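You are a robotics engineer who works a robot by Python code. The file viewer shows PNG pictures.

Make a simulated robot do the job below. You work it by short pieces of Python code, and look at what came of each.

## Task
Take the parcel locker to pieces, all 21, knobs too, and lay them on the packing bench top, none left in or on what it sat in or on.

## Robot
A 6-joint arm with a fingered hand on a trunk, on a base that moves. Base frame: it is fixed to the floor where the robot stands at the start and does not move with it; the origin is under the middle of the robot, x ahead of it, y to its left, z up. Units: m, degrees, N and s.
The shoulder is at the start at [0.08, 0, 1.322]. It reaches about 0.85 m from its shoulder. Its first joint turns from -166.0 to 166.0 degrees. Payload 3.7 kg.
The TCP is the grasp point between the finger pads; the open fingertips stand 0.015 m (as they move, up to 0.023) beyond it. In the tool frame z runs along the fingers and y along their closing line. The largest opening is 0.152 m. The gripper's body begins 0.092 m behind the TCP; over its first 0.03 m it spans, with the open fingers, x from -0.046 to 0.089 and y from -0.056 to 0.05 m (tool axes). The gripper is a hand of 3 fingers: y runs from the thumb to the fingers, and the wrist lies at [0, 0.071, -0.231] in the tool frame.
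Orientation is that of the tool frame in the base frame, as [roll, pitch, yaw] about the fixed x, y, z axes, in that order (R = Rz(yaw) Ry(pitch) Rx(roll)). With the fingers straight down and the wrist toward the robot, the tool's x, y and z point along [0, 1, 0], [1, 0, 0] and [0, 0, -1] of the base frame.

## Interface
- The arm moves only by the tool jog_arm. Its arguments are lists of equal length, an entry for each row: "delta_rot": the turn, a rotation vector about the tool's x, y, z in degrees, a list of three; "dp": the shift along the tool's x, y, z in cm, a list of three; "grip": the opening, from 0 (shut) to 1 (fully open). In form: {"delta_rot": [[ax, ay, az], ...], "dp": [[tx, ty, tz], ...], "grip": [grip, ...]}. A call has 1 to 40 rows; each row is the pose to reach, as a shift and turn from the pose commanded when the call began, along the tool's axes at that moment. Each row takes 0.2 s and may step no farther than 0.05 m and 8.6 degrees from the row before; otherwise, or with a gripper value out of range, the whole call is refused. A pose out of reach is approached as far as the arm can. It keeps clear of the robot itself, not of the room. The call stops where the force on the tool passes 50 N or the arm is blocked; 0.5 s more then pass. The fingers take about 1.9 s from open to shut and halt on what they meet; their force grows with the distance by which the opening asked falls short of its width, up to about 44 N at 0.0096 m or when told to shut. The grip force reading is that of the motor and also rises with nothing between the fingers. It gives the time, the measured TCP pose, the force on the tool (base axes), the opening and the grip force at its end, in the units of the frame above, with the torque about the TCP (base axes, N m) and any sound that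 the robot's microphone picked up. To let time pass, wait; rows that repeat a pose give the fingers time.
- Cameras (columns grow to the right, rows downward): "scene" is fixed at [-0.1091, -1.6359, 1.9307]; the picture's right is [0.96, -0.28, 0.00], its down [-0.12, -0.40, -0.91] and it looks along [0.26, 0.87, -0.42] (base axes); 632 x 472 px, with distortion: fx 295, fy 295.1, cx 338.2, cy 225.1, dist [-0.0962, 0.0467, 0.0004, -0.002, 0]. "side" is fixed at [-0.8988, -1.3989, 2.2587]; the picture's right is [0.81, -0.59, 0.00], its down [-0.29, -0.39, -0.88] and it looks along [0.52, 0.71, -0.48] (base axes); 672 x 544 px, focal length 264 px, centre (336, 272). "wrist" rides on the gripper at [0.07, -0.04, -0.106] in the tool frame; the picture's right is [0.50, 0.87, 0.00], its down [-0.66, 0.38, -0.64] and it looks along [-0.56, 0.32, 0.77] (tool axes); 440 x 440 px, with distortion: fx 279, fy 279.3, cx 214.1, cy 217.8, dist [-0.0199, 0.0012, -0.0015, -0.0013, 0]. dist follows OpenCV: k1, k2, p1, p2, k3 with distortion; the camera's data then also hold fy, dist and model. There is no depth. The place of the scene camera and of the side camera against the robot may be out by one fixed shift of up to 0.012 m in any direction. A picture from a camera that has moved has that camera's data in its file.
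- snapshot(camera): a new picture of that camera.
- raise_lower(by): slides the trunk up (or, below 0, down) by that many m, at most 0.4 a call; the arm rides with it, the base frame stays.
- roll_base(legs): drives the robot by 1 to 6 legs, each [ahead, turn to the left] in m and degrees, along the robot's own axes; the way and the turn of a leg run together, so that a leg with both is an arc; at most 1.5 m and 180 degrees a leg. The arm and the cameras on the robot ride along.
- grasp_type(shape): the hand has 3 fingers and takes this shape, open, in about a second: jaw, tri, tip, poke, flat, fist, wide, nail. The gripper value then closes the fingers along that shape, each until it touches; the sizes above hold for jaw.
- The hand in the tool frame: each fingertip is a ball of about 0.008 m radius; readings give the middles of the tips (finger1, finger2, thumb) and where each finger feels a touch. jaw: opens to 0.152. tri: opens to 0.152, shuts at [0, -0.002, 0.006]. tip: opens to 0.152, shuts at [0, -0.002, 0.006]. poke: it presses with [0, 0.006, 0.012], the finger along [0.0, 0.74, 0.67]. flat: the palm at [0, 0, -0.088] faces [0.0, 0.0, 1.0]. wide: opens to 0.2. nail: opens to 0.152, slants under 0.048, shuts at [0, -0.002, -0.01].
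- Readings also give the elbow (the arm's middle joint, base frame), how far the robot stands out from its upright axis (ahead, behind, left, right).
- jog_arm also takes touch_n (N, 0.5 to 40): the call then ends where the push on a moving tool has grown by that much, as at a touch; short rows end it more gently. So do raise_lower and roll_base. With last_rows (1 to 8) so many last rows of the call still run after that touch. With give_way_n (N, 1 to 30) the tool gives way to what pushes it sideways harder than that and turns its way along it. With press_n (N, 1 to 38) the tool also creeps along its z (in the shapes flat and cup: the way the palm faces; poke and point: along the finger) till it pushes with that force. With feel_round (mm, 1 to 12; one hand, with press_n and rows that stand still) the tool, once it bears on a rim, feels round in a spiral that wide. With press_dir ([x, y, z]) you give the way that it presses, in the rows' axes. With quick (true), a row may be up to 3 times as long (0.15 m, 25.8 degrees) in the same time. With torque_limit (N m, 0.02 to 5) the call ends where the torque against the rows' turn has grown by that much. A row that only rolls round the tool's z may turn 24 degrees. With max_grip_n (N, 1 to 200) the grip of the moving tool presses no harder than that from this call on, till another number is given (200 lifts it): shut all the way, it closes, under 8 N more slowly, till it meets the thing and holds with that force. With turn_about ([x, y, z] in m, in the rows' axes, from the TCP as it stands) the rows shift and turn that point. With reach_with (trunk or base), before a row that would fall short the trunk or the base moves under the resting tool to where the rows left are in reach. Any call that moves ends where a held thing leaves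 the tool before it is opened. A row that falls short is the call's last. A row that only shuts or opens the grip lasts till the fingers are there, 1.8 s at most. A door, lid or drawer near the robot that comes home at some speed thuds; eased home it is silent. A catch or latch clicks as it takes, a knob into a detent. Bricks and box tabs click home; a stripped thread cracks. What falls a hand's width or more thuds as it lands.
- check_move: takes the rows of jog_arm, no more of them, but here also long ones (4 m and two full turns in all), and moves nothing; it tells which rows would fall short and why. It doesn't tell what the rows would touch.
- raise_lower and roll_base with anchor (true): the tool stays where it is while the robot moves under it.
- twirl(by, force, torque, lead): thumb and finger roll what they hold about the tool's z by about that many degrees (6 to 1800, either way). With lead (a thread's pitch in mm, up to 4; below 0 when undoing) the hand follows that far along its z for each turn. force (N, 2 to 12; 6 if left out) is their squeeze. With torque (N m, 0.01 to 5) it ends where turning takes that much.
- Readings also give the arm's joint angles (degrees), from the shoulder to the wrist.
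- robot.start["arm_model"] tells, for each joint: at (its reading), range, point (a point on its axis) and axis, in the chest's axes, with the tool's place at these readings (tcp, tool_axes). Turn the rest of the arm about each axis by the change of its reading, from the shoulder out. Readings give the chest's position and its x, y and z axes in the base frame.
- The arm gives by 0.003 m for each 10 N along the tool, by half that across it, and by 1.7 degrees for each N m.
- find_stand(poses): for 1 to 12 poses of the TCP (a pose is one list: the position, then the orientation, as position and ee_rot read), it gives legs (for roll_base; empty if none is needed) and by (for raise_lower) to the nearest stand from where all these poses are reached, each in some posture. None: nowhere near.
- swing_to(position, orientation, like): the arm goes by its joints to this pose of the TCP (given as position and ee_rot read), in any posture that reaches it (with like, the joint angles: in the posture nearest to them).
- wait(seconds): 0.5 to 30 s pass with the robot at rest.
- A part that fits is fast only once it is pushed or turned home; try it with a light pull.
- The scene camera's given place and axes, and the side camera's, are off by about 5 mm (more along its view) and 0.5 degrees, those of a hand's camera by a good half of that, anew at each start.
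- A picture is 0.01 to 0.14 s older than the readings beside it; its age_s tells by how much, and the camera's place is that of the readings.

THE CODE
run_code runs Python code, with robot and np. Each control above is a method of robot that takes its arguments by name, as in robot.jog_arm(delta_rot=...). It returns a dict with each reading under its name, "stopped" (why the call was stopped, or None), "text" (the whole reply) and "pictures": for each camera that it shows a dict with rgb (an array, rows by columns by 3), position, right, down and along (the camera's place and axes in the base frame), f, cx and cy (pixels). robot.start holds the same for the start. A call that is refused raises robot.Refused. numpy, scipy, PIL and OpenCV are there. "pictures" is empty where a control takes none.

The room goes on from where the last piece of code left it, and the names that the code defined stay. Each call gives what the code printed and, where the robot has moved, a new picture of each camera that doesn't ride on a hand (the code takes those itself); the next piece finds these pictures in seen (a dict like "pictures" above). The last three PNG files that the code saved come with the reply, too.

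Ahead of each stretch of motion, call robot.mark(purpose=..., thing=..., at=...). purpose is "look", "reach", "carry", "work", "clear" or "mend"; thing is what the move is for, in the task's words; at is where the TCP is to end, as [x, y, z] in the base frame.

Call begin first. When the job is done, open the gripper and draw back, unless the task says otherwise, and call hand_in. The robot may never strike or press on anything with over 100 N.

Request:
begin()

```text
The code runs in /workdir/runs/start0.
time: 0.0
position: [0.3613, -0.4803, 0.987]
ee_rot: [-179.9, 0.0, 90.0]
force: [-0.1, -0.5, -0.1]
moment: [0.01, -0.02, 0.01]
width: 0.1518
finger_force: 0.0
shape: jaw
fingertips: [[0.0729, 0.0417, 0.0062], [-0.0734, 0.0419, 0.0055], [0.0003, -0.0843, 0.0059]]
joint angles: [53.7, 70.0, 0.0, 23.2, -34.9, -115.2, -62.7]
elbow: [0.2752, -0.2674, 1.2384]
trunk travel left (down, up): [-0.682, 0.158]
robot x, y, heading: [-0.0004, 0.0005, -0.0]
stands out: [0.493, 0.268, 0.304, 0.565]
chest position: [-0.0005, 0.0002, 1.3215]
chest axes: [[1.0, 0.0, 0.0], [0.0, 1.0, 0.0002], [0.0, -0.0002, 1.0]]
at 0 s; pictures: scene, side
```

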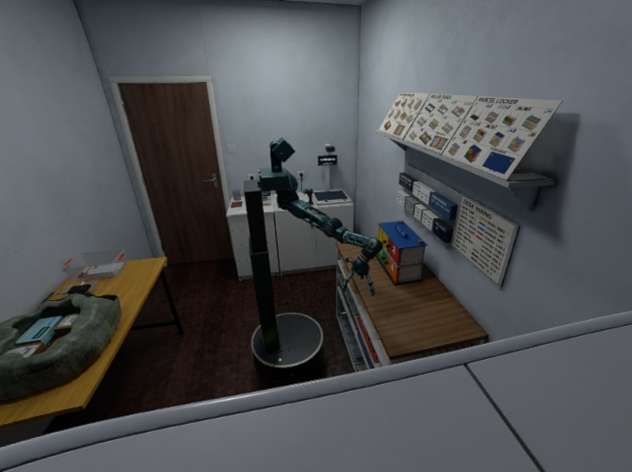

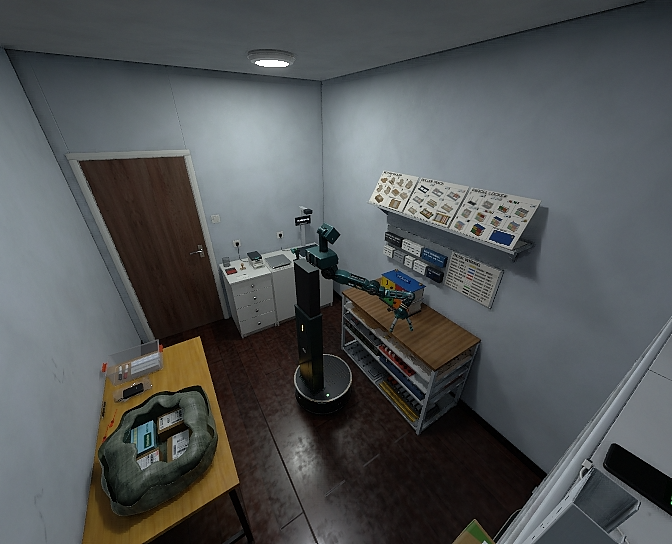

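```python
import numpy as np, cv2, json
from PIL import Image
s=robot.start
for k,v in s.items():
    if k not in('pictures','text'): print(k,v)
for k,p in s['pictures'].items():
    print(k,{a:b for a,b in p.items() if a!='rgb'},p['rgb'].shape)
w=robot.snapshot(camera='wrist')
print(w.keys())
pw=w['pictures']['wrist']
print({a:b for a,b in pw.items() if a!='rgb'})
Image.fromarray(pw['rgb']).resize((880,880),Image.LANCZOS).save('w.png')
Image.fromarray(s['pictures']['scene']['rgb']).crop((320,190,500,380)).resize((1080,1140),Image.LANCZOS).save('a.png')
Image.fromarray(s['pictures']['scene']['rgb']).crop((430,85,570,195)).resize((1260,990),Image.LANCZOS).save('b.png')
```

```text
stopped None
time 0.0
position [0.3613, -0.4803, 0.987]
ee_rot [-179.9, 0.0, 90.0]
force [-0.1, -0.5, -0.1]
moment [0.01, -0.02, 0.01]
width 0.1518
finger_force 0.0
shape jaw
fingertips [[0.0729, 0.0417, 0.0062], [-0.0734, 0.0419, 0.0055], [0.0003, -0.0843, 0.0059]]
joint angles [53.7, 70.0, 0.0, 23.2, -34.9, -115.2, -62.7]
elbow [0.2752, -0.2674, 1.2384]
trunk travel left (down, up) [-0.682, 0.158]
robot x, y, heading [-0.0004, 0.0005, -0.0]
stands out [0.493, 0.268, 0.304, 0.565]
chest position [-0.0005, 0.0002, 1.3215]
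chest axes [[1.0, 0.0, 0.0], [0.0, 1.0, 0.0002], [0.0, -0.0002, 1.0]]
arm_model {'at': [53.7, 70.0, 0.0, 23.22, -34.89, -115.17, -62.69], 'range': [[-164.0, 164.0], [-66.0, 124.0], [0.0, 0.0], [2.0, 147.0], [-164.0, 164.0], [-115.0, 55.0], [-172.0, 172.0]], 'point': [[0.08, 0.0003, 0.0983], [0.08, 0.0002, 0.0001], [0.1369, -0.0773, -0.035], [0.2769, -0.2679, -0.0837], [0.3276, -0.3369, -0.114], [0.4328, -0.4801, -0.104], [0.3877, -0.48, -0.1575]], 'axis': [[0.0, -0.0002, -1.0], [-0.806, -0.592, 0.0001], [0.0, 0.0, 0.0], [-0.806, -0.592, 0.0001], [0.5911, -0.8047, 0.0562], [-0.6801, -0.4596, 0.5712], [-0.6439, 0.002, -0.7651]], 'slides': [False, False, False, False, False, False, False], 'tcp': [0.3617, -0.4796, -0.3345], 'tool_axes': [[0.0006, 1.0, 0.0021], [1.0, -0.0006, -0.0015], [-0.0015, 0.0021, -1.0]]}
scene {'position': array([-0.1091, -1.6359,  1.9307]), 'right': array([ 0.9587, -0.2845,  0.    ]), 'down': array([-0.12  , -0.4043, -0.9067]), 'along': array([ 0.258 ,  0.8693, -0.4217]), 'f': 295.0, 'cx': 338.2, 'cy': 225.1, 'fy': 295.1, 'dist': array([-0.0962,  0.0467,  0.0004, -0.002 ,  0.    ]), 'model': 'radial', 'age_s': 0.023} (472, 632, 3)
wrist {'position': array([ 0.3208, -0.4108,  1.0937]), 'right': array([ 8.663e-01,  4.996e-01, -1.000e-04]), 'down': array([ 0.3833, -0.6646,  0.6413]), 'along': array([ 0.3203, -0.5556, -0.7672]), 'f': 279.0, 'cx': 214.1, 'cy': 217.8, 'fy': 279.3, 'dist': array([-0.0199,  0.0012, -0.0015, -0.0013,  0.    ]), 'model': 'radial', 'age_s': 0.031} (440, 440, 3)
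side {'position': array([-0.8988, -1.3989,  2.2587]), 'right': array([ 0.806 , -0.5919,  0.    ]), 'down': array([-0.2862, -0.3898, -0.8753]), 'along': array([ 0.5181,  0.7055, -0.4836]), 'f': 264.0, 'cx': 336.0, 'cy': 272.0, 'age_s': 0.034} (544, 672, 3)
dict_keys(['stopped', 'text', 'taken', 'pictures'])
{'position': array([ 0.3208, -0.4108,  1.0937]), 'right': array([ 8.663e-01,  4.996e-01, -1.000e-04]), 'down': array([ 0.3833, -0.6646,  0.6413]), 'along': array([ 0.3203, -0.5556, -0.7672]), 'f': 279.0, 'cx': 214.1, 'cy': 217.8, 'fy': 279.3, 'dist': array([-0.0199,  0.0012, -0.0015, -0.0013,  0.    ]), 'model': 'radial', 'age_s': 0.031}
at 0 s; pictures: w.png, a.png, b.png
```

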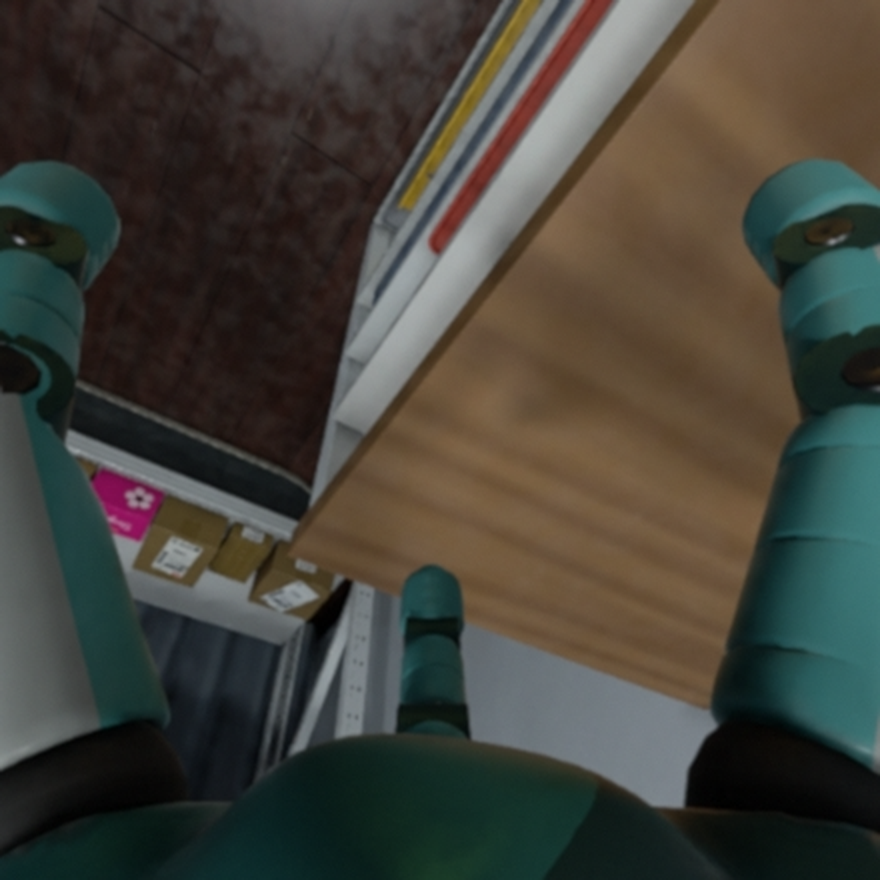

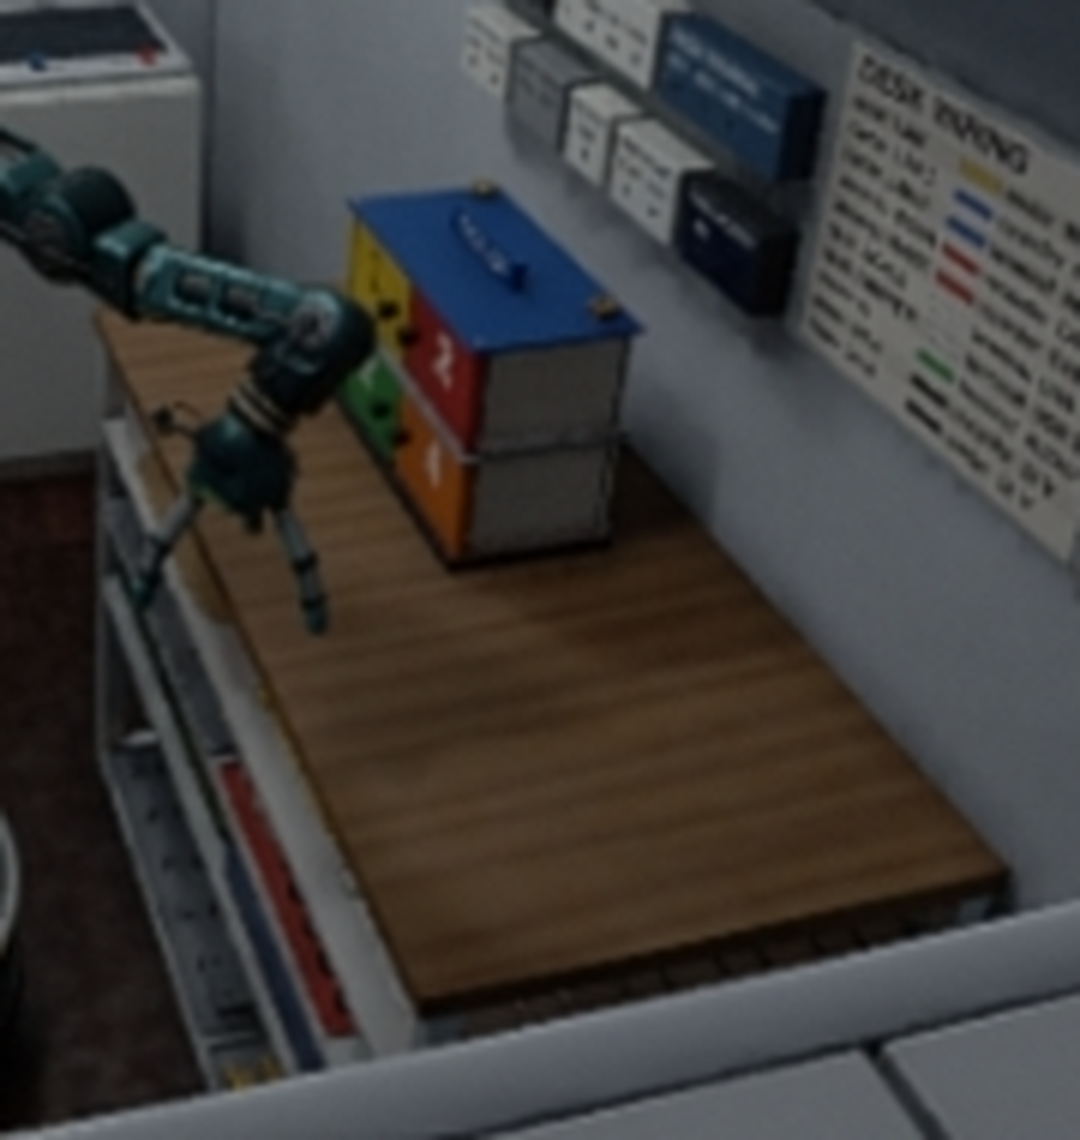

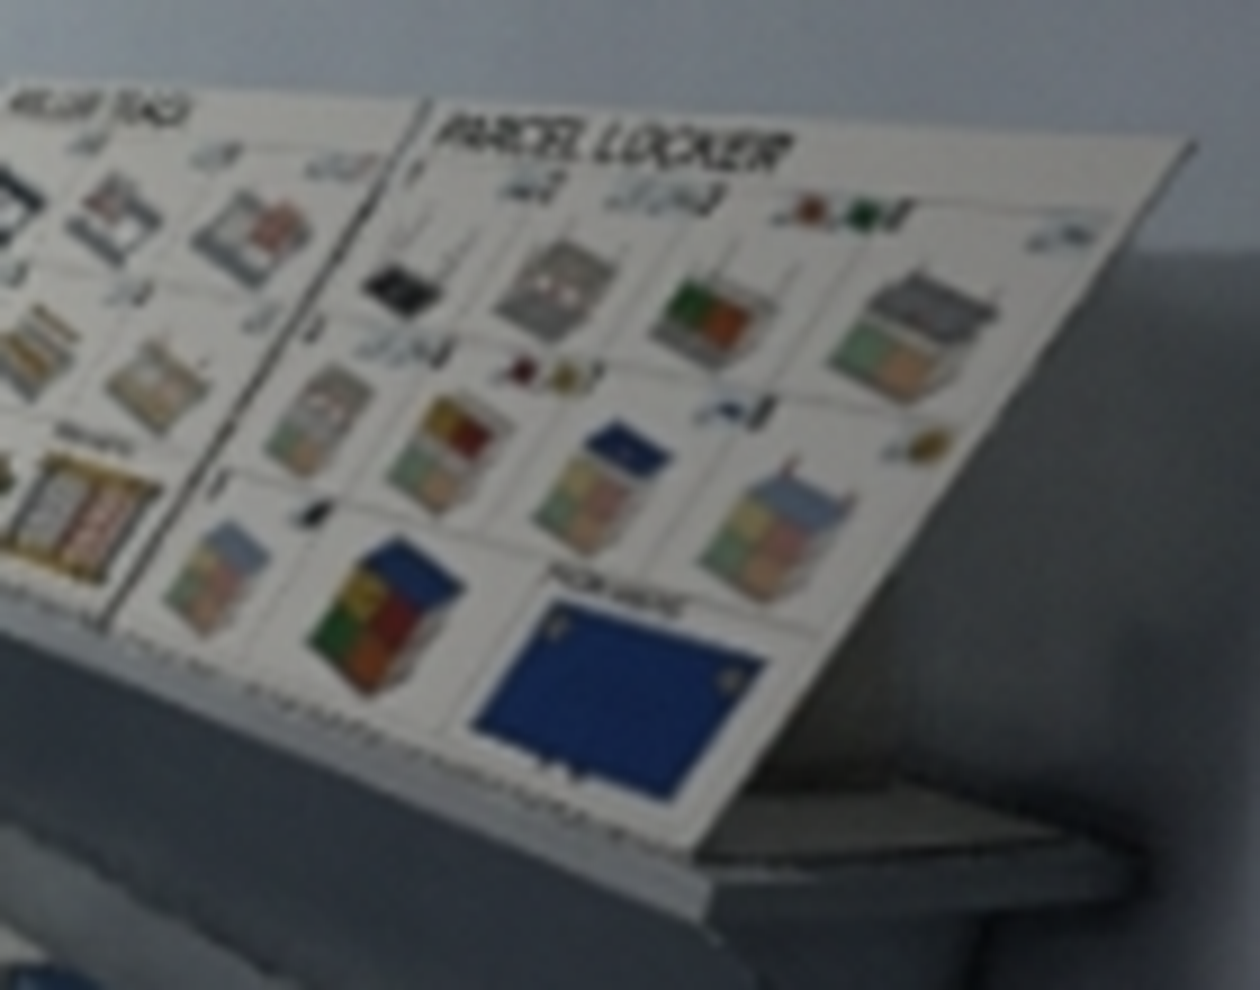

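```python
from scipy.spatial.transform import Rotation as Rot
def Kd(p):
    K=np.array([[p['f'],0,p['cx']],[0,p.get('fy',p['f']),p['cy']],[0,0,1.]])
    return K,np.array(p.get('dist',np.zeros(5)),float)
def Rc(p):
    M=np.array([p['right'],p['down'],p['along']],float).T
    U,_,V=np.linalg.svd(M); return U@V
def ray(p,u,v):
    K,d=Kd(p)
    x=cv2.undistortPointsIter(np.array([[[u,v]]],float),K,d,None,None,(3,50,1e-9))[0,0]
    r=Rc(p)@np.array([x[0],x[1],1.]); return np.array(p['position'],float),r/np.linalg.norm(r)
def proj(p,P):
    K,d=Kd(p); P=np.atleast_2d(np.array(P,float))
    Q=(P-np.array(p['position']))@Rc(p)
    return cv2.projectPoints(Q,np.zeros(3),np.zeros(3),K,d)[0].reshape(-1,2)
def onz(p,u,v,z):
    o,r=ray(p,u,v); return o+r*(z-o[2])/r[2]
def onplane(p,u,v,P0,n):
    o,r=ray(p,u,v); n=np.array(n,float); return o+r*((np.array(P0)-o)@n)/(r@n)
def tri(*obs):
    A=np.zeros((3,3));b=np.zeros(3);L=[]
    for p,u,v in obs:
        o,r=ray(p,u,v);M=np.eye(3)-np.outer(r,r);A+=M;b+=M@o;L.append((M,o))
    X=np.linalg.solve(A,b)
    return X.round(4),[round(float(np.linalg.norm(M@(X-o))),4) for M,o in L]
def crop(p,box,k,name,gain=1.0,grid=0):
    from PIL import ImageDraw
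    a=np.clip(p['rgb'].astype(float)*gain,0,255).astype(np.uint8)
    im=Image.fromarray(a).crop(box); im=im.resize((int(im.width*k),int(im.height*k)),Image.BICUBIC)
    if grid:
        d=ImageDraw.Draw(im)
        for x in range((box[0]//grid+1)*grid,box[2],grid):
            X=(x+.5-box[0])*k; d.line([(X,0),(X,8)],fill=(255,255,0)); d.text((X+2,8),str(x),fill=(255,255,0))
        for y in range((box[1]//grid+1)*grid,box[3],grid):
            Y=(y+.5-box[1])*k; d.line([(0,Y),(8,Y)],fill=(255,255,0)); d.text((10,Y-5),str(y),fill=(255,255,0))
    im.save(name); return im
np.set_printoptions(precision=4,suppress=True,linewidth=150)
SC=s['pictures']['scene'];SD=s['pictures']['side']
crop(SD,(330,260,490,400),7,'a.png',1.4,10)
crop(SD,(450,180,550,260),11,'b.png',1.2,10)
crop(SC,(365,210,435,295),14,'c.png',1.8,10)
```

```text
at 0 s; pictures: a.png, b.png, c.png
```

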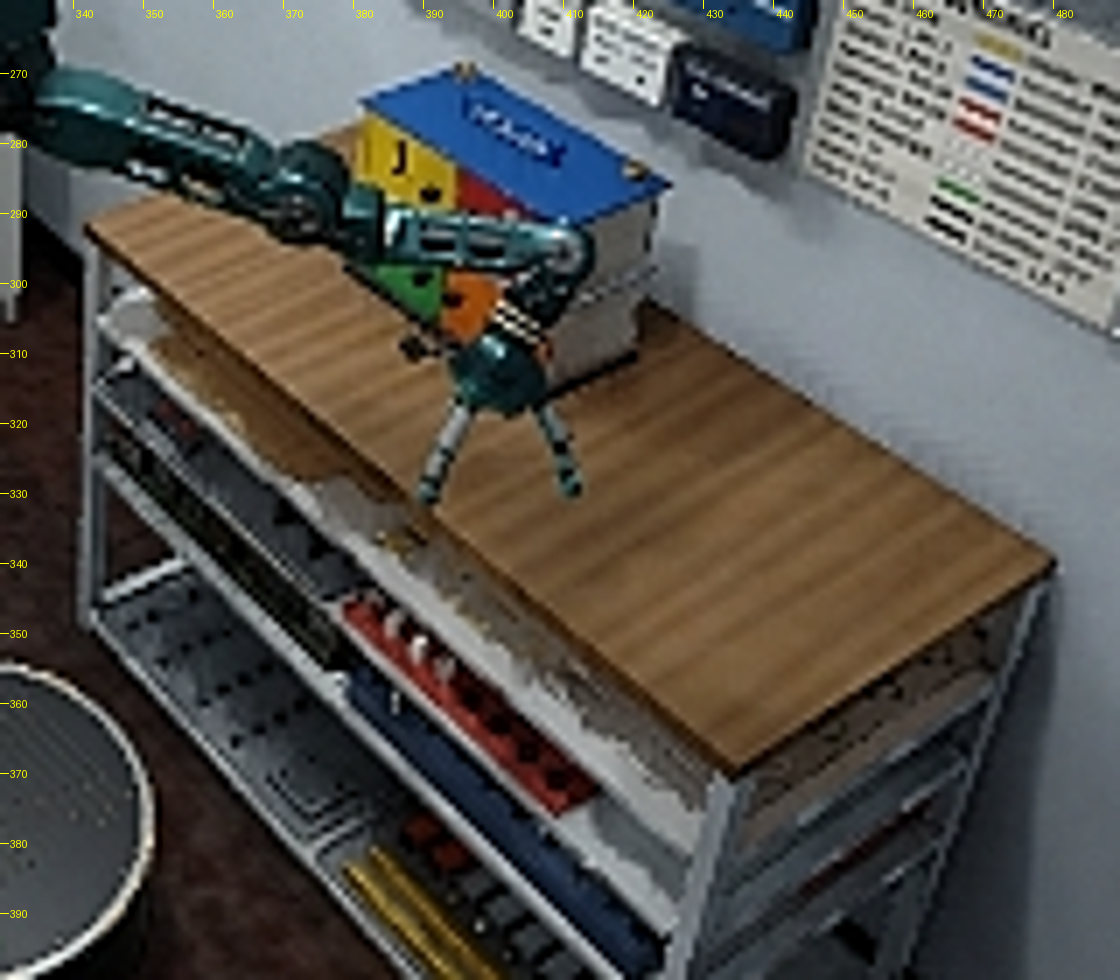

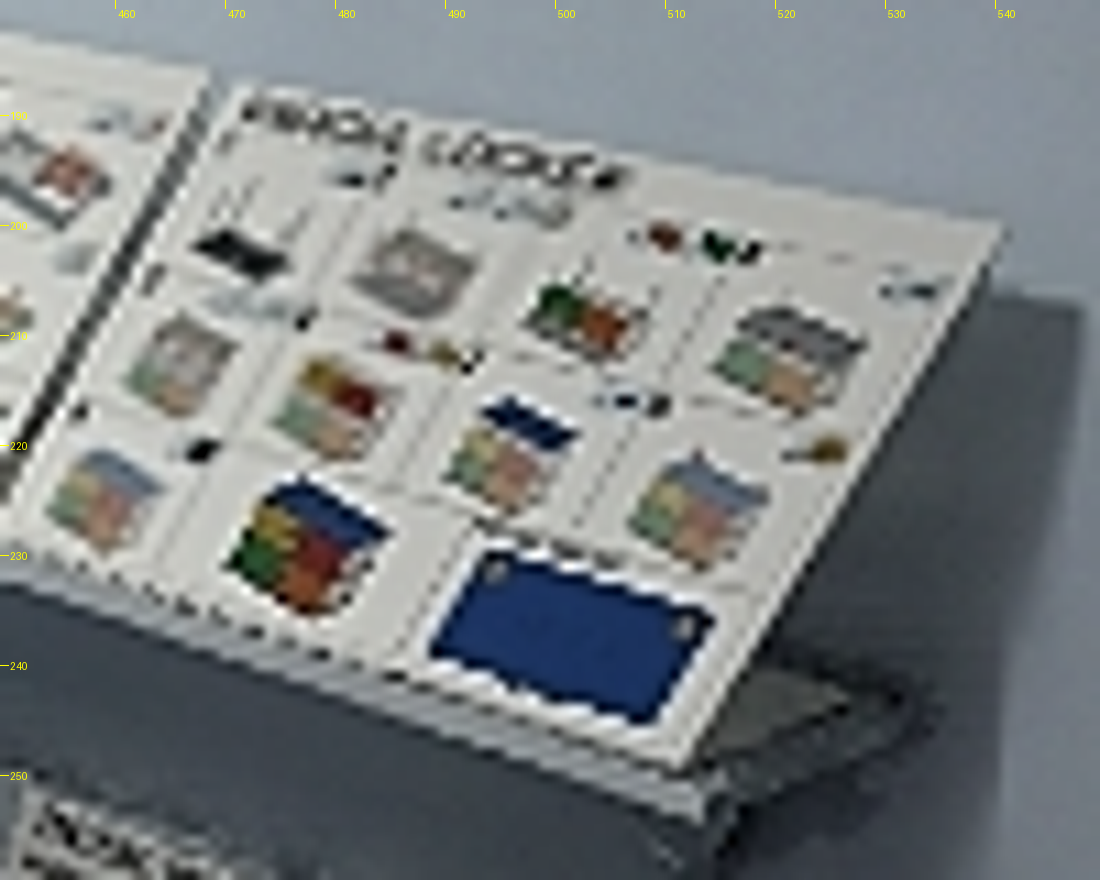

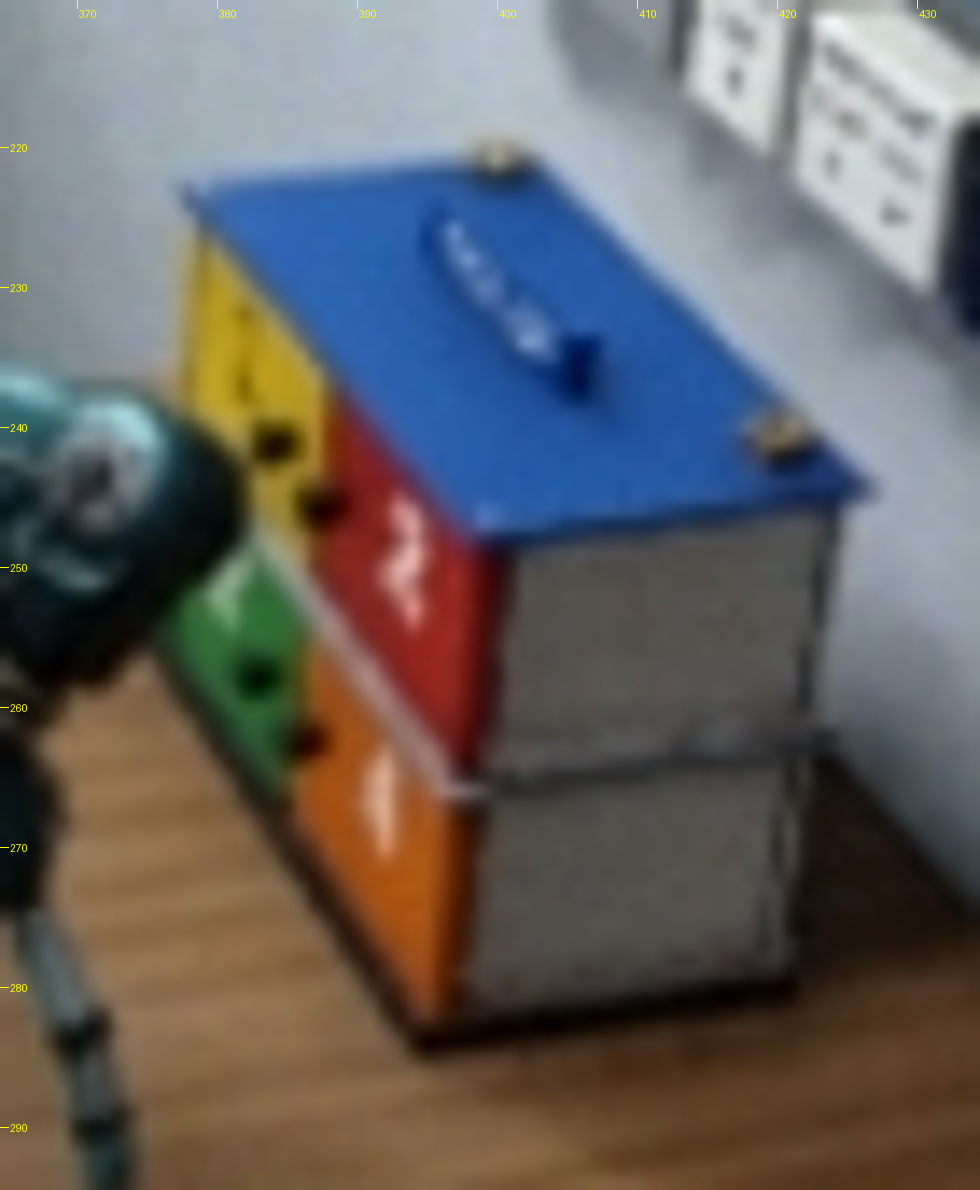

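```python
def c2(x,y,box,k): return (box[0]+x/k-.5, box[1]+y/k-.5)
A=lambda x,y:c2(x,y,(330,260),7); C=lambda x,y:c2(x,y,(365,210),14); A0=lambda x,y:c2(x,y,(320,190),6)
B=lambda x,y:c2(x,y,(450,180),11); B0=lambda x,y:c2(x,y,(430,85),9)
for n,a,b in [('bench FR',A0(418,1000),A(733,770)),('bench BR',A0(1008,872),A(1057,562)),('bench FL',A0(95,315),A(85,225)),
 ('roof FL',C(180,188),A(358,102)),('roof BR',C(878,487),A(675,183)),('roof FR',C(478,540),A(575,225)),('nutL',C(497,157),A(465,69)),('nutR',C(780,433),A(635,168)),
 ('knob1',C(274,443),A(431,193)),('knob3',C(257,677),A(421,277)),('knob4',C(305,742),A(453,298)),('base BR',C(797,995),A(637,358)),
 ('sheet TL',B0(432,100),B(228,78)),('sheet TR',B0(1195,138),B(1005,226)),('sheet BR',B0(695,855),B(685,765)),('sheet BL',B0(108,632),B(-25,575)),('shelf BR',B0(1150,845),B(910,690))]:
    print(n,tri((SC,*a),(SD,*b)))
print(s['text'])
import inspect
print([m for m in dir(robot) if not m.startswith('_')])
```

```text
bench FR (array([ 0.3943, -0.7775,  0.7994]), [0.0047, 0.0047])
bench BR (array([ 0.9304, -0.8159,  0.8027]), [0.006, 0.006])
bench FL (array([0.4544, 0.3476, 0.8197]), [0.0042, 0.0042])
roof FL (array([0.6685, 0.0476, 1.0873]), [0.0061, 0.0061])
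roof BR (array([ 0.8314, -0.3232,  1.0892]), [0.0058, 0.0058])
roof FR (array([ 0.6398, -0.3272,  1.101 ]), [0.002, 0.002])
nutL (array([0.8169, 0.0019, 1.1066]), [0.0044, 0.0044])
nutR (array([ 0.8073, -0.2815,  1.0981]), [0.0054, 0.0054])
knob1 (array([ 0.6573, -0.099 ,  1.0244]), [0.0043, 0.0043])
knob3 (array([ 0.6582, -0.0981,  0.8964]), [0.0047, 0.0047])
knob4 (array([ 0.6584, -0.1532,  0.8939]), [0.0039, 0.0039])
base BR (array([ 0.8361, -0.3139,  0.82  ]), [0.0056, 0.0056])
sheet TL (array([ 0.883 , -0.4748,  1.9143]), [0.0057, 0.0057])
sheet TR (array([ 0.8631, -0.8933,  1.9112]), [0.0062, 0.0062])
sheet BR (array([ 0.7184, -0.8827,  1.6538]), [0.0051, 0.0051])
sheet BL (array([ 0.7276, -0.4739,  1.645 ]), [0.0171, 0.0171])
shelf BR (array([ 0.9344, -0.9065,  1.6499]), [0.0048, 0.0048])
time: 0.0
position: [0.3613, -0.4803, 0.987]
ee_rot: [-179.9, 0.0, 90.0]
force: [-0.1, -0.5, -0.1]
moment: [0.01, -0.02, 0.01]
width: 0.1518
finger_force: 0.0
shape: jaw
fingertips: [[0.0729, 0.0417, 0.0062], [-0.0734, 0.0419, 0.0055], [0.0003, -0.0843, 0.0059]]
joint angles: [53.7, 70.0, 0.0, 23.2, -34.9, -115.2, -62.7]
elbow: [0.2752, -0.2674, 1.2384]
trunk travel left (down, up): [-0.682, 0.158]
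robot x, y, heading: [-0.0004, 0.0005, -0.0]
stands out: [0.493, 0.268, 0.304, 0.565]
chest position: [-0.0005, 0.0002, 1.3215]
chest axes: [[1.0, 0.0, 0.0], [0.0, 1.0, 0.0002], [0.0, -0.0002, 1.0]]
['Refused', 'start']
at 0 s; pictures: none, as the robot has not moved
```

```python
from scipy.optimize import least_squares
AM=s['arm_model']
J0=np.array(AM['at']);JP=np.array(AM['point']);JA=np.array(AM['axis']);JR=np.array(AM['range'])
TA=np.array(AM['tool_axes']).T; U,_,V=np.linalg.svd(TA); TA=U@V; TP=np.array(AM['tcp'])
IDX=[0,1,3,4,5,6]
def rod(a,t):
    K=np.array([[0,-a[2],a[1]],[a[2],0,-a[0]],[-a[1],a[0],0]]);return np.eye(3)+np.sin(t)*K+(1-np.cos(t))*K@K
JAn={i:JA[i]/np.linalg.norm(JA[i]) for i in IDX}
def fk(q6,full=False):
    R=np.eye(3);t=np.zeros(3);pts=[];axs=[]
    for k,i in enumerate(IDX):
        pts.append(R@JP[i]+t);axs.append(R@JAn[i])
        Ri=rod(JAn[i],np.radians(q6[k]-J0[i])); ti=JP[i]-Ri@JP[i]
        t=R@ti+t;R=R@Ri
    if full: return R@TP+t,R@TA,np.array(pts),np.array(axs)
    return R@TP+t,R@TA
LO=JR[IDX,0];HI=JR[IDX,1]
def Rz(d): return Rot.from_euler('z',d,degrees=True).as_matrix()
def Ry(d): return Rot.from_euler('y',d,degrees=True).as_matrix()
def Rx(d): return Rot.from_euler('x',d,degrees=True).as_matrix()
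def ik1(P,R,st,q0,it=60):
    # st=(x,y,heading,chest z)
    Rb=Rz(st[2]);p=Rb.T@(np.array(P)-np.array([st[0],st[1],st[3]]));Rt=Rb.T@R
    q=np.clip(np.array(q0,float),LO,HI)
    for _ in range(it):
        a,Ra,pts,axs=fk(q,True)
        e=np.r_[p-a,0.25*Rot.from_matrix(Rt@Ra.T).as_rotvec()]
        if np.linalg.norm(e)<2e-4:break
        Jm=np.vstack([np.cross(axs,a-pts).T,0.25*axs.T])
        dq=Jm.T@np.linalg.solve(Jm@Jm.T+1e-4*np.eye(6),e)
        m=np.abs(dq).max()
        if m>0.4:dq*=0.4/m
        q=np.clip(q+np.degrees(dq),LO,HI)
    return q,np.linalg.norm(e)
def ikall(P,R,st):
    out=[]
    d=np.array(P)-[st[0],st[1],0];a=-(np.degrees(np.arctan2(d[1],d[0]))-st[2])
    for q4,q5 in[(0,-60),(0,30),(100,-60),(-100,-60),(100,30),(-100,30)]:
        for q6 in(-120,0,120):
            q,e=ik1(P,R,st,[a,50,60,q4,q5,q6],40)
            if e<1e-3 and not any(np.abs(q-o).max()<3 for o in out):out.append(q)
    return [o.round(0) for o in out]
def Rzy(z,y):
    z=np.array(z,float);z/=np.linalg.norm(z);y=np.array(y,float);y=y-z*(y@z);y/=np.linalg.norm(y);return np.array([np.cross(y,z),y,z]).T
def eul(R): return Rot.from_matrix(R).as_euler('xyz',degrees=True)
def Rof(e): return Rot.from_euler('xyz',e,degrees=True).as_matrix()
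print(fk([0,0,2,0,0,0],True))
st=(0.12,-0.14,-3,1.35)
for P in [(0.81,-0.28,1.10),(0.82,0,1.10),(0.74,-0.14,1.1),(0.55,-0.14,0.83)]:
  for a in range(0,360,45):
    y=Rz(a)@[1,0,0]
    print(P,a,ikall(P,Rzy([0,0,-1],y),st))
for a in range(0,360,45):
    y=Rx(a)@[0,0,1]
    print('horiz',a,y.round(1),ikall((0.65,-0.1,1.02),Rzy([1,0,0],y),(0.12,-0.14,-3,1.3)))
```

```text
(array([ 0.1909,  0.0001, -0.8227]), array([[ 0.    ,  0.7432,  0.6691],
       [ 1.    ,  0.0001, -0.0002],
       [-0.0002,  0.6691, -0.7432]]), array([[ 0.08  ,  0.0003,  0.0983],
       [ 0.0801,  0.0002,  0.0001],
       [ 0.115 ,  0.0002, -0.3411],
       [ 0.0829,  0.0002, -0.4261],
       [ 0.0891,  0.0002, -0.604 ],
       [ 0.0915,  0.0001, -0.6739]]), array([[ 0.    , -0.0002, -1.    ],
       [-0.0001, -1.    ,  0.0002],
       [-0.0001, -1.    ,  0.0002],
       [ 0.0348, -0.0001, -0.9994],
       [-0.    , -1.    ,  0.0002],
       [ 0.0349, -0.0002, -0.9994]]))
(0.81, -0.28, 1.1) 0 []
(0.81, -0.28, 1.1) 45 []
(0.81, -0.28, 1.1) 90 []
(0.81, -0.28, 1.1) 135 [array([   6.,   64.,   56.,  -22.,  -86., -149.])]
(0.81, -0.28, 1.1) 180 [array([ 11.,  62.,  61.,   9., -84., 168.])]
(0.81, -0.28, 1.1) 225 [array([ 15.,  70.,  41.,  35., -90., 124.])]
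(0.81, -0.28, 1.1) 270 []
(0.81, -0.28, 1.1) 315 []
(0.82, 0, 1.1) 0 []
(0.82, 0, 1.1) 45 []
(0.82, 0, 1.1) 90 []
(0.82, 0, 1.1) 135 [array([ -22.,   76.,   28.,  -35.,  -85., -119.])]
(0.82, 0, 1.1) 180 [array([ -18.,   64.,   55.,  -10.,  -80., -167.])]
(0.82, 0, 1.1) 225 [array([-12.,  67.,  49.,  22., -82., 148.])]
(0.82, 0, 1.1) 270 []
(0.82, 0, 1.1) 315 []
(0.74, -0.14, 1.1) 0 []
(0.74, -0.14, 1.1) 45 []
(0.74, -0.14, 1.1) 90 []
(0.74, -0.14, 1.1) 135 [array([  -9.,   51.,   85.,  -32., -106., -146.])]
(0.74, -0.14, 1.1) 180 []
(0.74, -0.14, 1.1) 225 [array([   2.,   51.,   86.,   31., -106.,  147.])]
(0.74, -0.14, 1.1) 270 []
(0.74, -0.14, 1.1) 315 []
(0.55, -0.14, 0.83) 0 []
(0.55, -0.14, 0.83) 45 []
(0.55, -0.14, 0.83) 90 [array([ -15.,   11.,   96.,  -42., -110.,  -92.])]
(0.55, -0.14, 0.83) 135 [array([ -13.,    2.,  107.,  -32.,  -84., -129.])]
(0.55, -0.14, 0.83) 180 []
(0.55, -0.14, 0.83) 225 [array([  6.,   2., 107.,  31., -83., 130.])]
(0.55, -0.14, 0.83) 270 [array([   8.,   10.,   96.,   42., -109.,   93.])]
(0.55, -0.14, 0.83) 315 []
horiz 0 [0. 0. 1.] [array([-14.,  -7., 135.,  -9., -79.,   9.])]
horiz 45 [ 0.  -0.7  0.7] [array([ -1.,  -9., 132.,  31., -67.,  23.])]
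horiz 90 [ 0. -1.  0.] [array([  4., -12., 123.,  71., -50.,  28.]), array([   4.,  -12.,  123., -108.,   50., -152.])]
horiz 135 [ 0.  -0.7 -0.7] [array([  -1.,  -13.,  113.,  -56.,   35., -166.]), array([ -1., -13., 113., 124., -35.,  14.])]
horiz 180 [ 0. -0. -1.] [array([-14., -13., 108.,  15.,  36., 161.])]
horiz 225 [ 0.   0.7 -0.7] [array([ -26.,  -10.,  110., -116.,  -53.,  -30.]), array([-26., -10., 110.,  64.,  53., 150.])]
horiz 270 [ 0.  1. -0.] [array([-31.,  -7., 119., -81., -69., -23.])]
horiz 315 [0.  0.7 0.7] [array([-26.,  -6., 129., -47., -79.,  -9.])]
at 0 s; pictures: none, as the robot has not moved
```

```python
import time
PW0=pw
print('corner',tri((PW0,288/2,556/2),(SC,*A0(418,1000)),(SD,*A(733,770))))
for z in(0.80,0.81,0.82):print(z,onz(PW0,288/2,556/2,z),onz(PW0,720/2,0,z),onz(PW0,700/2,706/2,z))
crop(SD,(285,330,445,445),7,'a.png',2.0,10)
crop(SC,(240,290,400,400),7,'b.png',2.5,10)
CAMP=np.array([0.07,-0.04,-0.106])
Rt0=Rof(s['ee_rot']); CAMR=Rt0.T@Rc(PW0); print(CAMR, Rt0.T@(PW0['position']-np.array(s['position'])))
def campose(pos,target,roll):
    # camera at pos looking at target; roll 0: picture upright
    al=np.array(target,float)-pos;al/=np.linalg.norm(al);r=np.cross(al,[0,0,1.]);r/=np.linalg.norm(r);d=np.cross(al,r)
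    Rw=np.array([r,d,al]).T@Rz(roll);R=Rw@CAMR.T
    return np.array(pos)-R@CAMP,R
st=(0.12,-0.14,-3,1.47)
for roll in range(-180,180,30):
    P,R=campose(np.array([0.53,-0.60,1.86]),[0.80,-0.68,1.74],roll)
    print(roll,P,eul(R).round(0),ikall(P,R,st))
```

```text
corner (array([ 0.396 , -0.7807,  0.8056]), [0.0097, 0.0034, 0.0091])
0.8 [ 0.4073 -0.7963  0.8   ] [ 0.431  -0.3563  0.8   ] [ 0.9283 -0.823   0.8   ]
0.81 [ 0.4044 -0.7832  0.81  ] [ 0.4273 -0.3582  0.81  ] [ 0.9076 -0.809   0.81  ]
0.82 [ 0.4014 -0.77    0.82  ] [ 0.4235 -0.3601  0.82  ] [ 0.887  -0.7949  0.82  ]
[[ 0.4996 -0.6646 -0.5556]
 [ 0.8663  0.3822  0.3217]
 [-0.0014 -0.642   0.7667]] [ 0.0695 -0.0407 -0.1066]
-180 [ 0.6449 -0.6345  1.8021] [166.  23. 131.] []
-150 [ 0.646  -0.6315  1.8027] [145.   5. 113.] []
-120 [ 0.6475 -0.6294  1.8046] [129. -18. 103.] []
-90 [ 0.6489 -0.6287  1.8074] [114. -43.  99.] []
-60 [ 0.65   -0.6297  1.8103] [ 91. -67. 106.] []
-30 [ 0.6503 -0.632   1.8126] [  -9.  -78. -168.] []
0 [ 0.6498 -0.635   1.8136] [ -59.  -56. -133.] [array([ 62.,  98.,  38., 113., -67.,  53.])]
30 [ 0.6487 -0.638   1.813 ] [ -76.  -31. -133.] [array([ 55.,  85.,  73.,  74., -35., 104.]), array([  55.,   85.,   73., -106.,   35.,  -76.])]
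60 [ 0.6472 -0.6401  1.8111] [ -90.   -7. -140.] [array([ 45.,  88.,  78.,   5., -37., 169.])]
90 [ 0.6457 -0.6408  1.8083] [-108.   14. -153.] [array([  37.,  102.,   61.,  -34.,  -54., -155.]), array([ 37., 102.,  61., 146.,  54.,  25.])]
120 [ 0.6447 -0.6399  1.8054] [-133.   29. -175.] []
150 [ 0.6444 -0.6376  1.8031] [-165.   33.  157.] []
at 0 s; pictures: a.png, b.png
```

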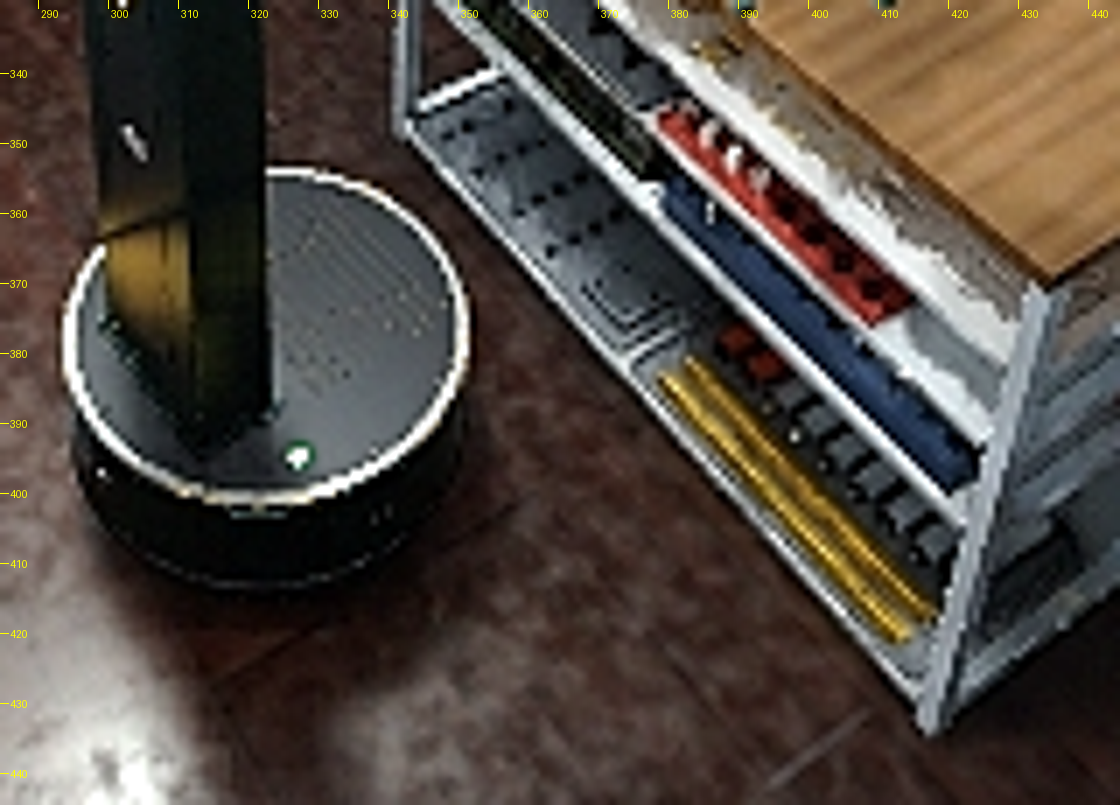

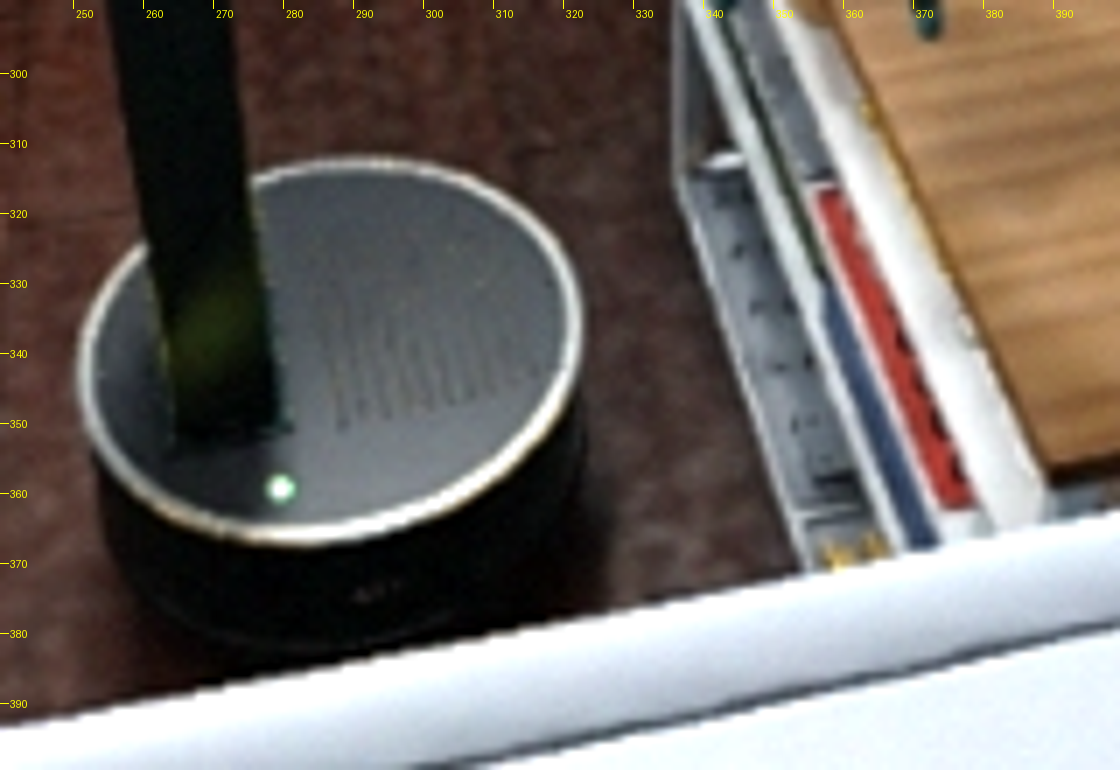

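```python
print('foot FR',onz(SD,417.5,434,0),'foot FL',onz(SD,341.5,349.5,0))
from scipy.spatial.transform import Slerp
class S: pass
S.r=s; S.cmd=(np.array(s['position']),Rof(s['ee_rot'])); S.grip=1.0
def q_now(): return np.array(S.r['joint angles'])[IDX]
def stand(): 
    x,y,h=S.r['robot x, y, heading']; return (x,y,h,S.r['chest position'][2])
def pos(): return np.array(S.r['position'])
def rot(): return Rof(S.r['ee_rot'])
def upd(r,show=True,cmd=None):
    S.r=r
    S.cmd=cmd if (cmd is not None and not r['stopped']) else (pos(),rot())
    if show:
        print('t',r['time'],'P',r['position'],'rpy',r['ee_rot'],'F',r['force'],'M',r['moment'],'w',r['width'],'ff',r['finger_force'],'q',q_now(),'cz',r['chest position'][2])
        known=('time','position','ee_rot','force:','moment','width','finger_force','shape','fingertips','joint angles','elbow','trunk travel','robot x','stands out','chest ')
        for l in r['text'].split('\n'):
            if l.strip() and not l.startswith(known): print('   >',l)
        if r['stopped']: print('   STOPPED',r['stopped'])
    return r
def fkw(q,st):
    p,R=fk(q);Rb=Rz(st[2]);return Rb@p+np.array([st[0],st[1],st[3]]),Rb@R
def resample(Ps,Rs,Gs,v=0.04,w=7.0,ease=True):
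    # dense path -> rows, eased at both ends
    Ps=np.array(Ps);rr=Rot.from_matrix(np.array(Rs))
    d=np.maximum(np.linalg.norm(np.diff(Ps,axis=0),axis=1)/v,np.degrees((rr[:-1].inv()*rr[1:]).magnitude())/w)
    d=np.maximum(d,1e-6);c=np.r_[0,np.cumsum(d)];T=c[-1]
    if ease and T>1.5:
        n=int(np.ceil(T+1.0));st=np.ones(n);st[0]=0.6;st[-1]=0.4
    else:
        n=max(1,int(np.ceil(T)));st=np.ones(n)
    u=np.minimum(np.cumsum(st)/st.sum()*T,T)
    sl=Slerp(c,rr)
    return [(np.array([np.interp(t,c,Ps[:,k]) for k in range(3)]),sl(t).as_matrix(),float(np.interp(t,c,Gs))) for t in u]
def path(wps,v=0.04,w=7.0,blend=0.03,start=None,ease=True):
    # wps: (P,R or None,grip or None); corners rounded within blend
    P0,R0=S.cmd if start is None else start[:2]; g=S.grip if start is None else start[2]
    W=[(np.array(P0,float),R0,g)]
    for wp in wps:
        wp=tuple(wp)+(None,)*(3-len(wp))
        W.append((np.array(wp[0],float) if wp[0] is not None else W[-1][0],wp[1] if wp[1] is not None else W[-1][1],wp[2] if wp[2] is not None else W[-1][2]))
    def lerp(a,b,t): return (a[0]+(b[0]-a[0])*t,a[1]@Rot.from_rotvec(Rot.from_matrix(a[1].T@b[1]).as_rotvec()*t).as_matrix(),a[2]+(b[2]-a[2])*t)
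    D=[W[0]]
    for i in range(1,len(W)):
        if i<len(W)-1 and blend>0:
            la=np.linalg.norm(W[i][0]-W[i-1][0]);lb=np.linalg.norm(W[i+1][0]-W[i][0])
            a=lerp(W[i],W[i-1],min(.4,blend/max(la,1e-6)));b=lerp(W[i],W[i+1],min(.4,blend/max(lb,1e-6)))
            p=D[-1];D+=[lerp(p,a,t) for t in np.linspace(0,1,9)[1:]]
            D+=[lerp(lerp(a,W[i],t),lerp(W[i],b,t),t) for t in np.linspace(0,1,9)[1:]]
        else:
            p=D[-1];D+=[lerp(p,W[i],t) for t in np.linspace(0,1,9)[1:]]
    return resample([d[0] for d in D],[d[1] for d in D],[d[2] for d in D],v,w,ease)
def jpath(qs,st=None,g=None,v=0.04,w=7.0,g0=None):
    from scipy.interpolate import PchipInterpolator
    st=st or stand();qs=np.array(qs,float);c=np.r_[0,np.cumsum(np.abs(np.diff(qs,axis=0)).max(1))]
    f=PchipInterpolator(c,qs);D=[fkw(f(t),st) for t in np.linspace(0,c[-1],80)]
    g0=S.grip if g0 is None else g0
    return resample([d[0] for d in D],[d[1] for d in D],np.linspace(g0,g0 if g is None else g,80),v,w)
def sim(rows,st=None,q=None,show=True):
    st=st or stand();q=q_now() if q is None else q;Q=[q];E=[]
    for P,R,g in rows:
        q,e=ik1(P,R,st,q);Q.append(q);E.append(e)
    Q=np.array(Q);mg=np.minimum(Q[1:]-LO,HI-Q[1:]).min(0)
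    if show:print('rows',len(rows),'maxerr %.4f'%max(E),'maxstep',np.abs(np.diff(Q,axis=0)).max(0).round(0),'margin',mg.round(0),'end',Q[-1].round(0))
    return Q,max(E)
def torows(rows,base=None):
    P0,R0=base or S.cmd
    return dict(delta_rot=[Rot.from_matrix(R0.T@R).as_rotvec(degrees=True).tolist() for P,R,g in rows],dp=[(100*R0.T@(P-P0)).tolist() for P,R,g in rows],grip=[float(np.clip(g,0,1)) for P,R,g in rows])
def run(rows,show=True,**kw):
    n=int(np.ceil(len(rows)/40));m=int(np.ceil(len(rows)/n))
    for i in range(0,len(rows),m):
        ch=rows[i:i+m];r=robot.jog_arm(**torows(ch),**kw);S.grip=ch[-1][2]
        free=not any(k in kw for k in('press_n','give_way_n'))
        upd(r,show and (i+m>=len(rows) or bool(r['stopped'])),cmd=ch[-1][:2] if free else None)
        if r['stopped']:break
        if free and np.linalg.norm(pos()-ch[-1][0])>0.01: print('OFF by',pos()-ch[-1][0]);S.cmd=(pos(),rot());break
    return r
def mark(p,t,at): robot.mark(purpose=p,thing=t,at=[float(round(x,3)) for x in at])
PICS={}
def snap(name,cam='wrist'):
    p=robot.snapshot(camera=cam)['pictures'][cam];PICS[name]=p;return p
st=(0.125,-0.14,-3,1.47)
sheet=np.array([(0.883,-0.475,1.914),(0.863,-0.893,1.911),(0.718,-0.883,1.654),(0.738,-0.465,1.655)])
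for cp,tg,roll in[((0.55,-0.66,1.88),(0.77,-0.68,1.69),10),((0.53,-0.65,1.87),(0.76,-0.68,1.68),15),((0.53,-0.64,1.85),(0.76,-0.68,1.69),20)]:
    P,R=campose(np.array(cp),tg,roll)
    pc=dict(PW0);Rw=R@CAMR;pc.update(position=P+R@CAMP,right=Rw[:,0],down=Rw[:,1],along=Rw[:,2])
    print(P,ikall(P,R,st),proj(pc,sheet).round(0).tolist())
qa=[53.7,70,23.2,-34.9,-115,-62.7];qb=ik1(P,R,st,[58,90,60,90,-45,80])[0]
rows=jpath([qa,qb],st)
print(np.array([r[0] for r in rows]))
```

```text
foot FR [ 0.4097 -0.7714  0.    ] foot FL [0.4764 0.3663 0.    ]
[ 0.6544 -0.6701  1.798 ] [] [[-100.0, -21.0], [398.0, -100.0], [416.0, 229.0], [16.0, 314.0]]
[ 0.6358 -0.665   1.7905] [array([ 66., 109.,  19., 107., -71.,  68.])] [[-116.0, 5.0], [346.0, -107.0], [402.0, 195.0], [25.0, 321.0]]
[ 0.6412 -0.6611  1.7798] [array([ 63.,  92.,  52.,  98., -57.,  85.])] [[-131.0, 47.0], [305.0, -94.0], [405.0, 181.0], [25.0, 358.0]]
[[ 0.4732 -0.6469  1.1392]
 [ 0.4929 -0.6608  1.1475]
 [ 0.5124 -0.6743  1.1583]
 [ 0.5312 -0.6873  1.1714]
 [ 0.5492 -0.6998  1.1867]
 [ 0.5661 -0.7116  1.204 ]
 [ 0.5819 -0.7227  1.2231]
 [ 0.5963 -0.733   1.2438]
 [ 0.6094 -0.7425  1.2658]
 [ 0.6209 -0.751   1.2889]
 [ 0.631  -0.7586  1.3128]
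 [ 0.6396 -0.7652  1.3374]
 [ 0.6467 -0.7708  1.3624]
 [ 0.6526 -0.7753  1.3876]
 [ 0.6572 -0.7786  1.4129]
 [ 0.6606 -0.7809  1.438 ]
 [ 0.6631 -0.782   1.4628]
 [ 0.6647 -0.782   1.4873]
 [ 0.6657 -0.7807  1.5114]
 [ 0.666  -0.7783  1.535 ]
 [ 0.6659 -0.7746  1.5582]
 [ 0.6654 -0.7697  1.581 ]
 [ 0.6645 -0.7635  1.6033]
 [ 0.6634 -0.756   1.6253]
 [ 0.662  -0.7472  1.647 ]
 [ 0.6602 -0.7371  1.6683]
 [ 0.6581 -0.7257  1.6895]
 [ 0.6554 -0.713   1.7104]
 [ 0.6522 -0.6991  1.7311]
 [ 0.6482 -0.684   1.7515]
 [ 0.6434 -0.6678  1.7718]
 [ 0.6412 -0.661   1.7798]]
at 0 s; pictures: none, as the robot has not moved
```

```python
from scipy.optimize import minimize
free=np.array([(0,0),(440,0),(440,85),(405,78),(372,100),(392,170),(395,210),(360,340),(345,400),(250,370),(235,368),(232,290),(215,280),(200,295),(197,368),(130,385),(85,365),(35,220),(42,150),(60,115),(40,82),(0,85)],np.float32)
def vcam(P,R):
    pc={k:v for k,v in PW0.items() if k!='rgb'};Rw=R@CAMR;pc.update(position=P+R@CAMP,right=Rw[:,0],down=Rw[:,1],along=Rw[:,2]);return pc
g=np.array([sheet[0]+a*(sheet[1]-sheet[0])+b*(sheet[3]-sheet[0]) for a in np.linspace(0.02,.98,7) for b in np.linspace(0.1,1,5)])
def cost(q):
    P,R=fkw(q,st);pc=vcam(P,R)
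    if ((g-pc['position'])@pc['along']).min()<0.1:return 1e3
    uv=proj(pc,g);d=np.array([cv2.pointPolygonTest(free,(float(u),float(v)),True) for u,v in uv])
    ar=cv2.contourArea(proj(pc,sheet).astype(np.float32))
    return -np.sqrt(ar)/100+0.01*np.maximum(2-d,0).sum()+0.05*np.maximum(6-np.minimum(q-LO,HI-q),0).sum()+0.002*np.abs(q[3:]-[40,-60,30]).sum()
for q0 in([62,98,38,113,-67,53],[55,85,73,74,-35,104],[37,102,61,-34,-54,-155],[50,100,60,60,-50,60]):
    r=minimize(cost,q0,method='Nelder-Mead',options=dict(maxfev=1500,initial_simplex=np.vstack([q0,q0+8*np.eye(6)])))
    P,R=fkw(r.x,st);print(r.fun,r.x.round(0),P,vcam(P,R)['position'],proj(vcam(P,R),sheet).round(0).tolist())
```

```text
-2.8078856279334428 [ 60. 109.  48.  85. -78.  82.] [ 0.6484 -0.56    1.8542] [ 0.5584 -0.5067  1.9367] [[25.0, -46.0], [395.0, 51.0], [357.0, 258.0], [56.0, 301.0]]
-2.381270307835501 [ 56.  91.  86.  64. -52. 114.] [ 0.6159 -0.5515  1.8662] [ 0.5049 -0.5022  1.9209] [[25.0, 128.0], [313.0, 54.0], [391.0, 226.0], [134.0, 379.0]]
-2.37684996279189 [  33.  118.   43.  -36.  -64. -154.] [ 0.6399 -0.5886  1.8484] [ 0.528  -0.5595  1.9145] [[86.0, 389.0], [27.0, 39.0], [256.0, -16.0], [361.0, 321.0]]
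-2.8294233058344256 [ 51. 106.  57.  69. -76.  87.] [ 0.6901 -0.5353  1.8509] [ 0.6076 -0.4692  1.932 ] [[28.0, -56.0], [397.0, 61.0], [359.0, 263.0], [67.0, 339.0]]
at 0 s; pictures: none, as the robot has not moved
```

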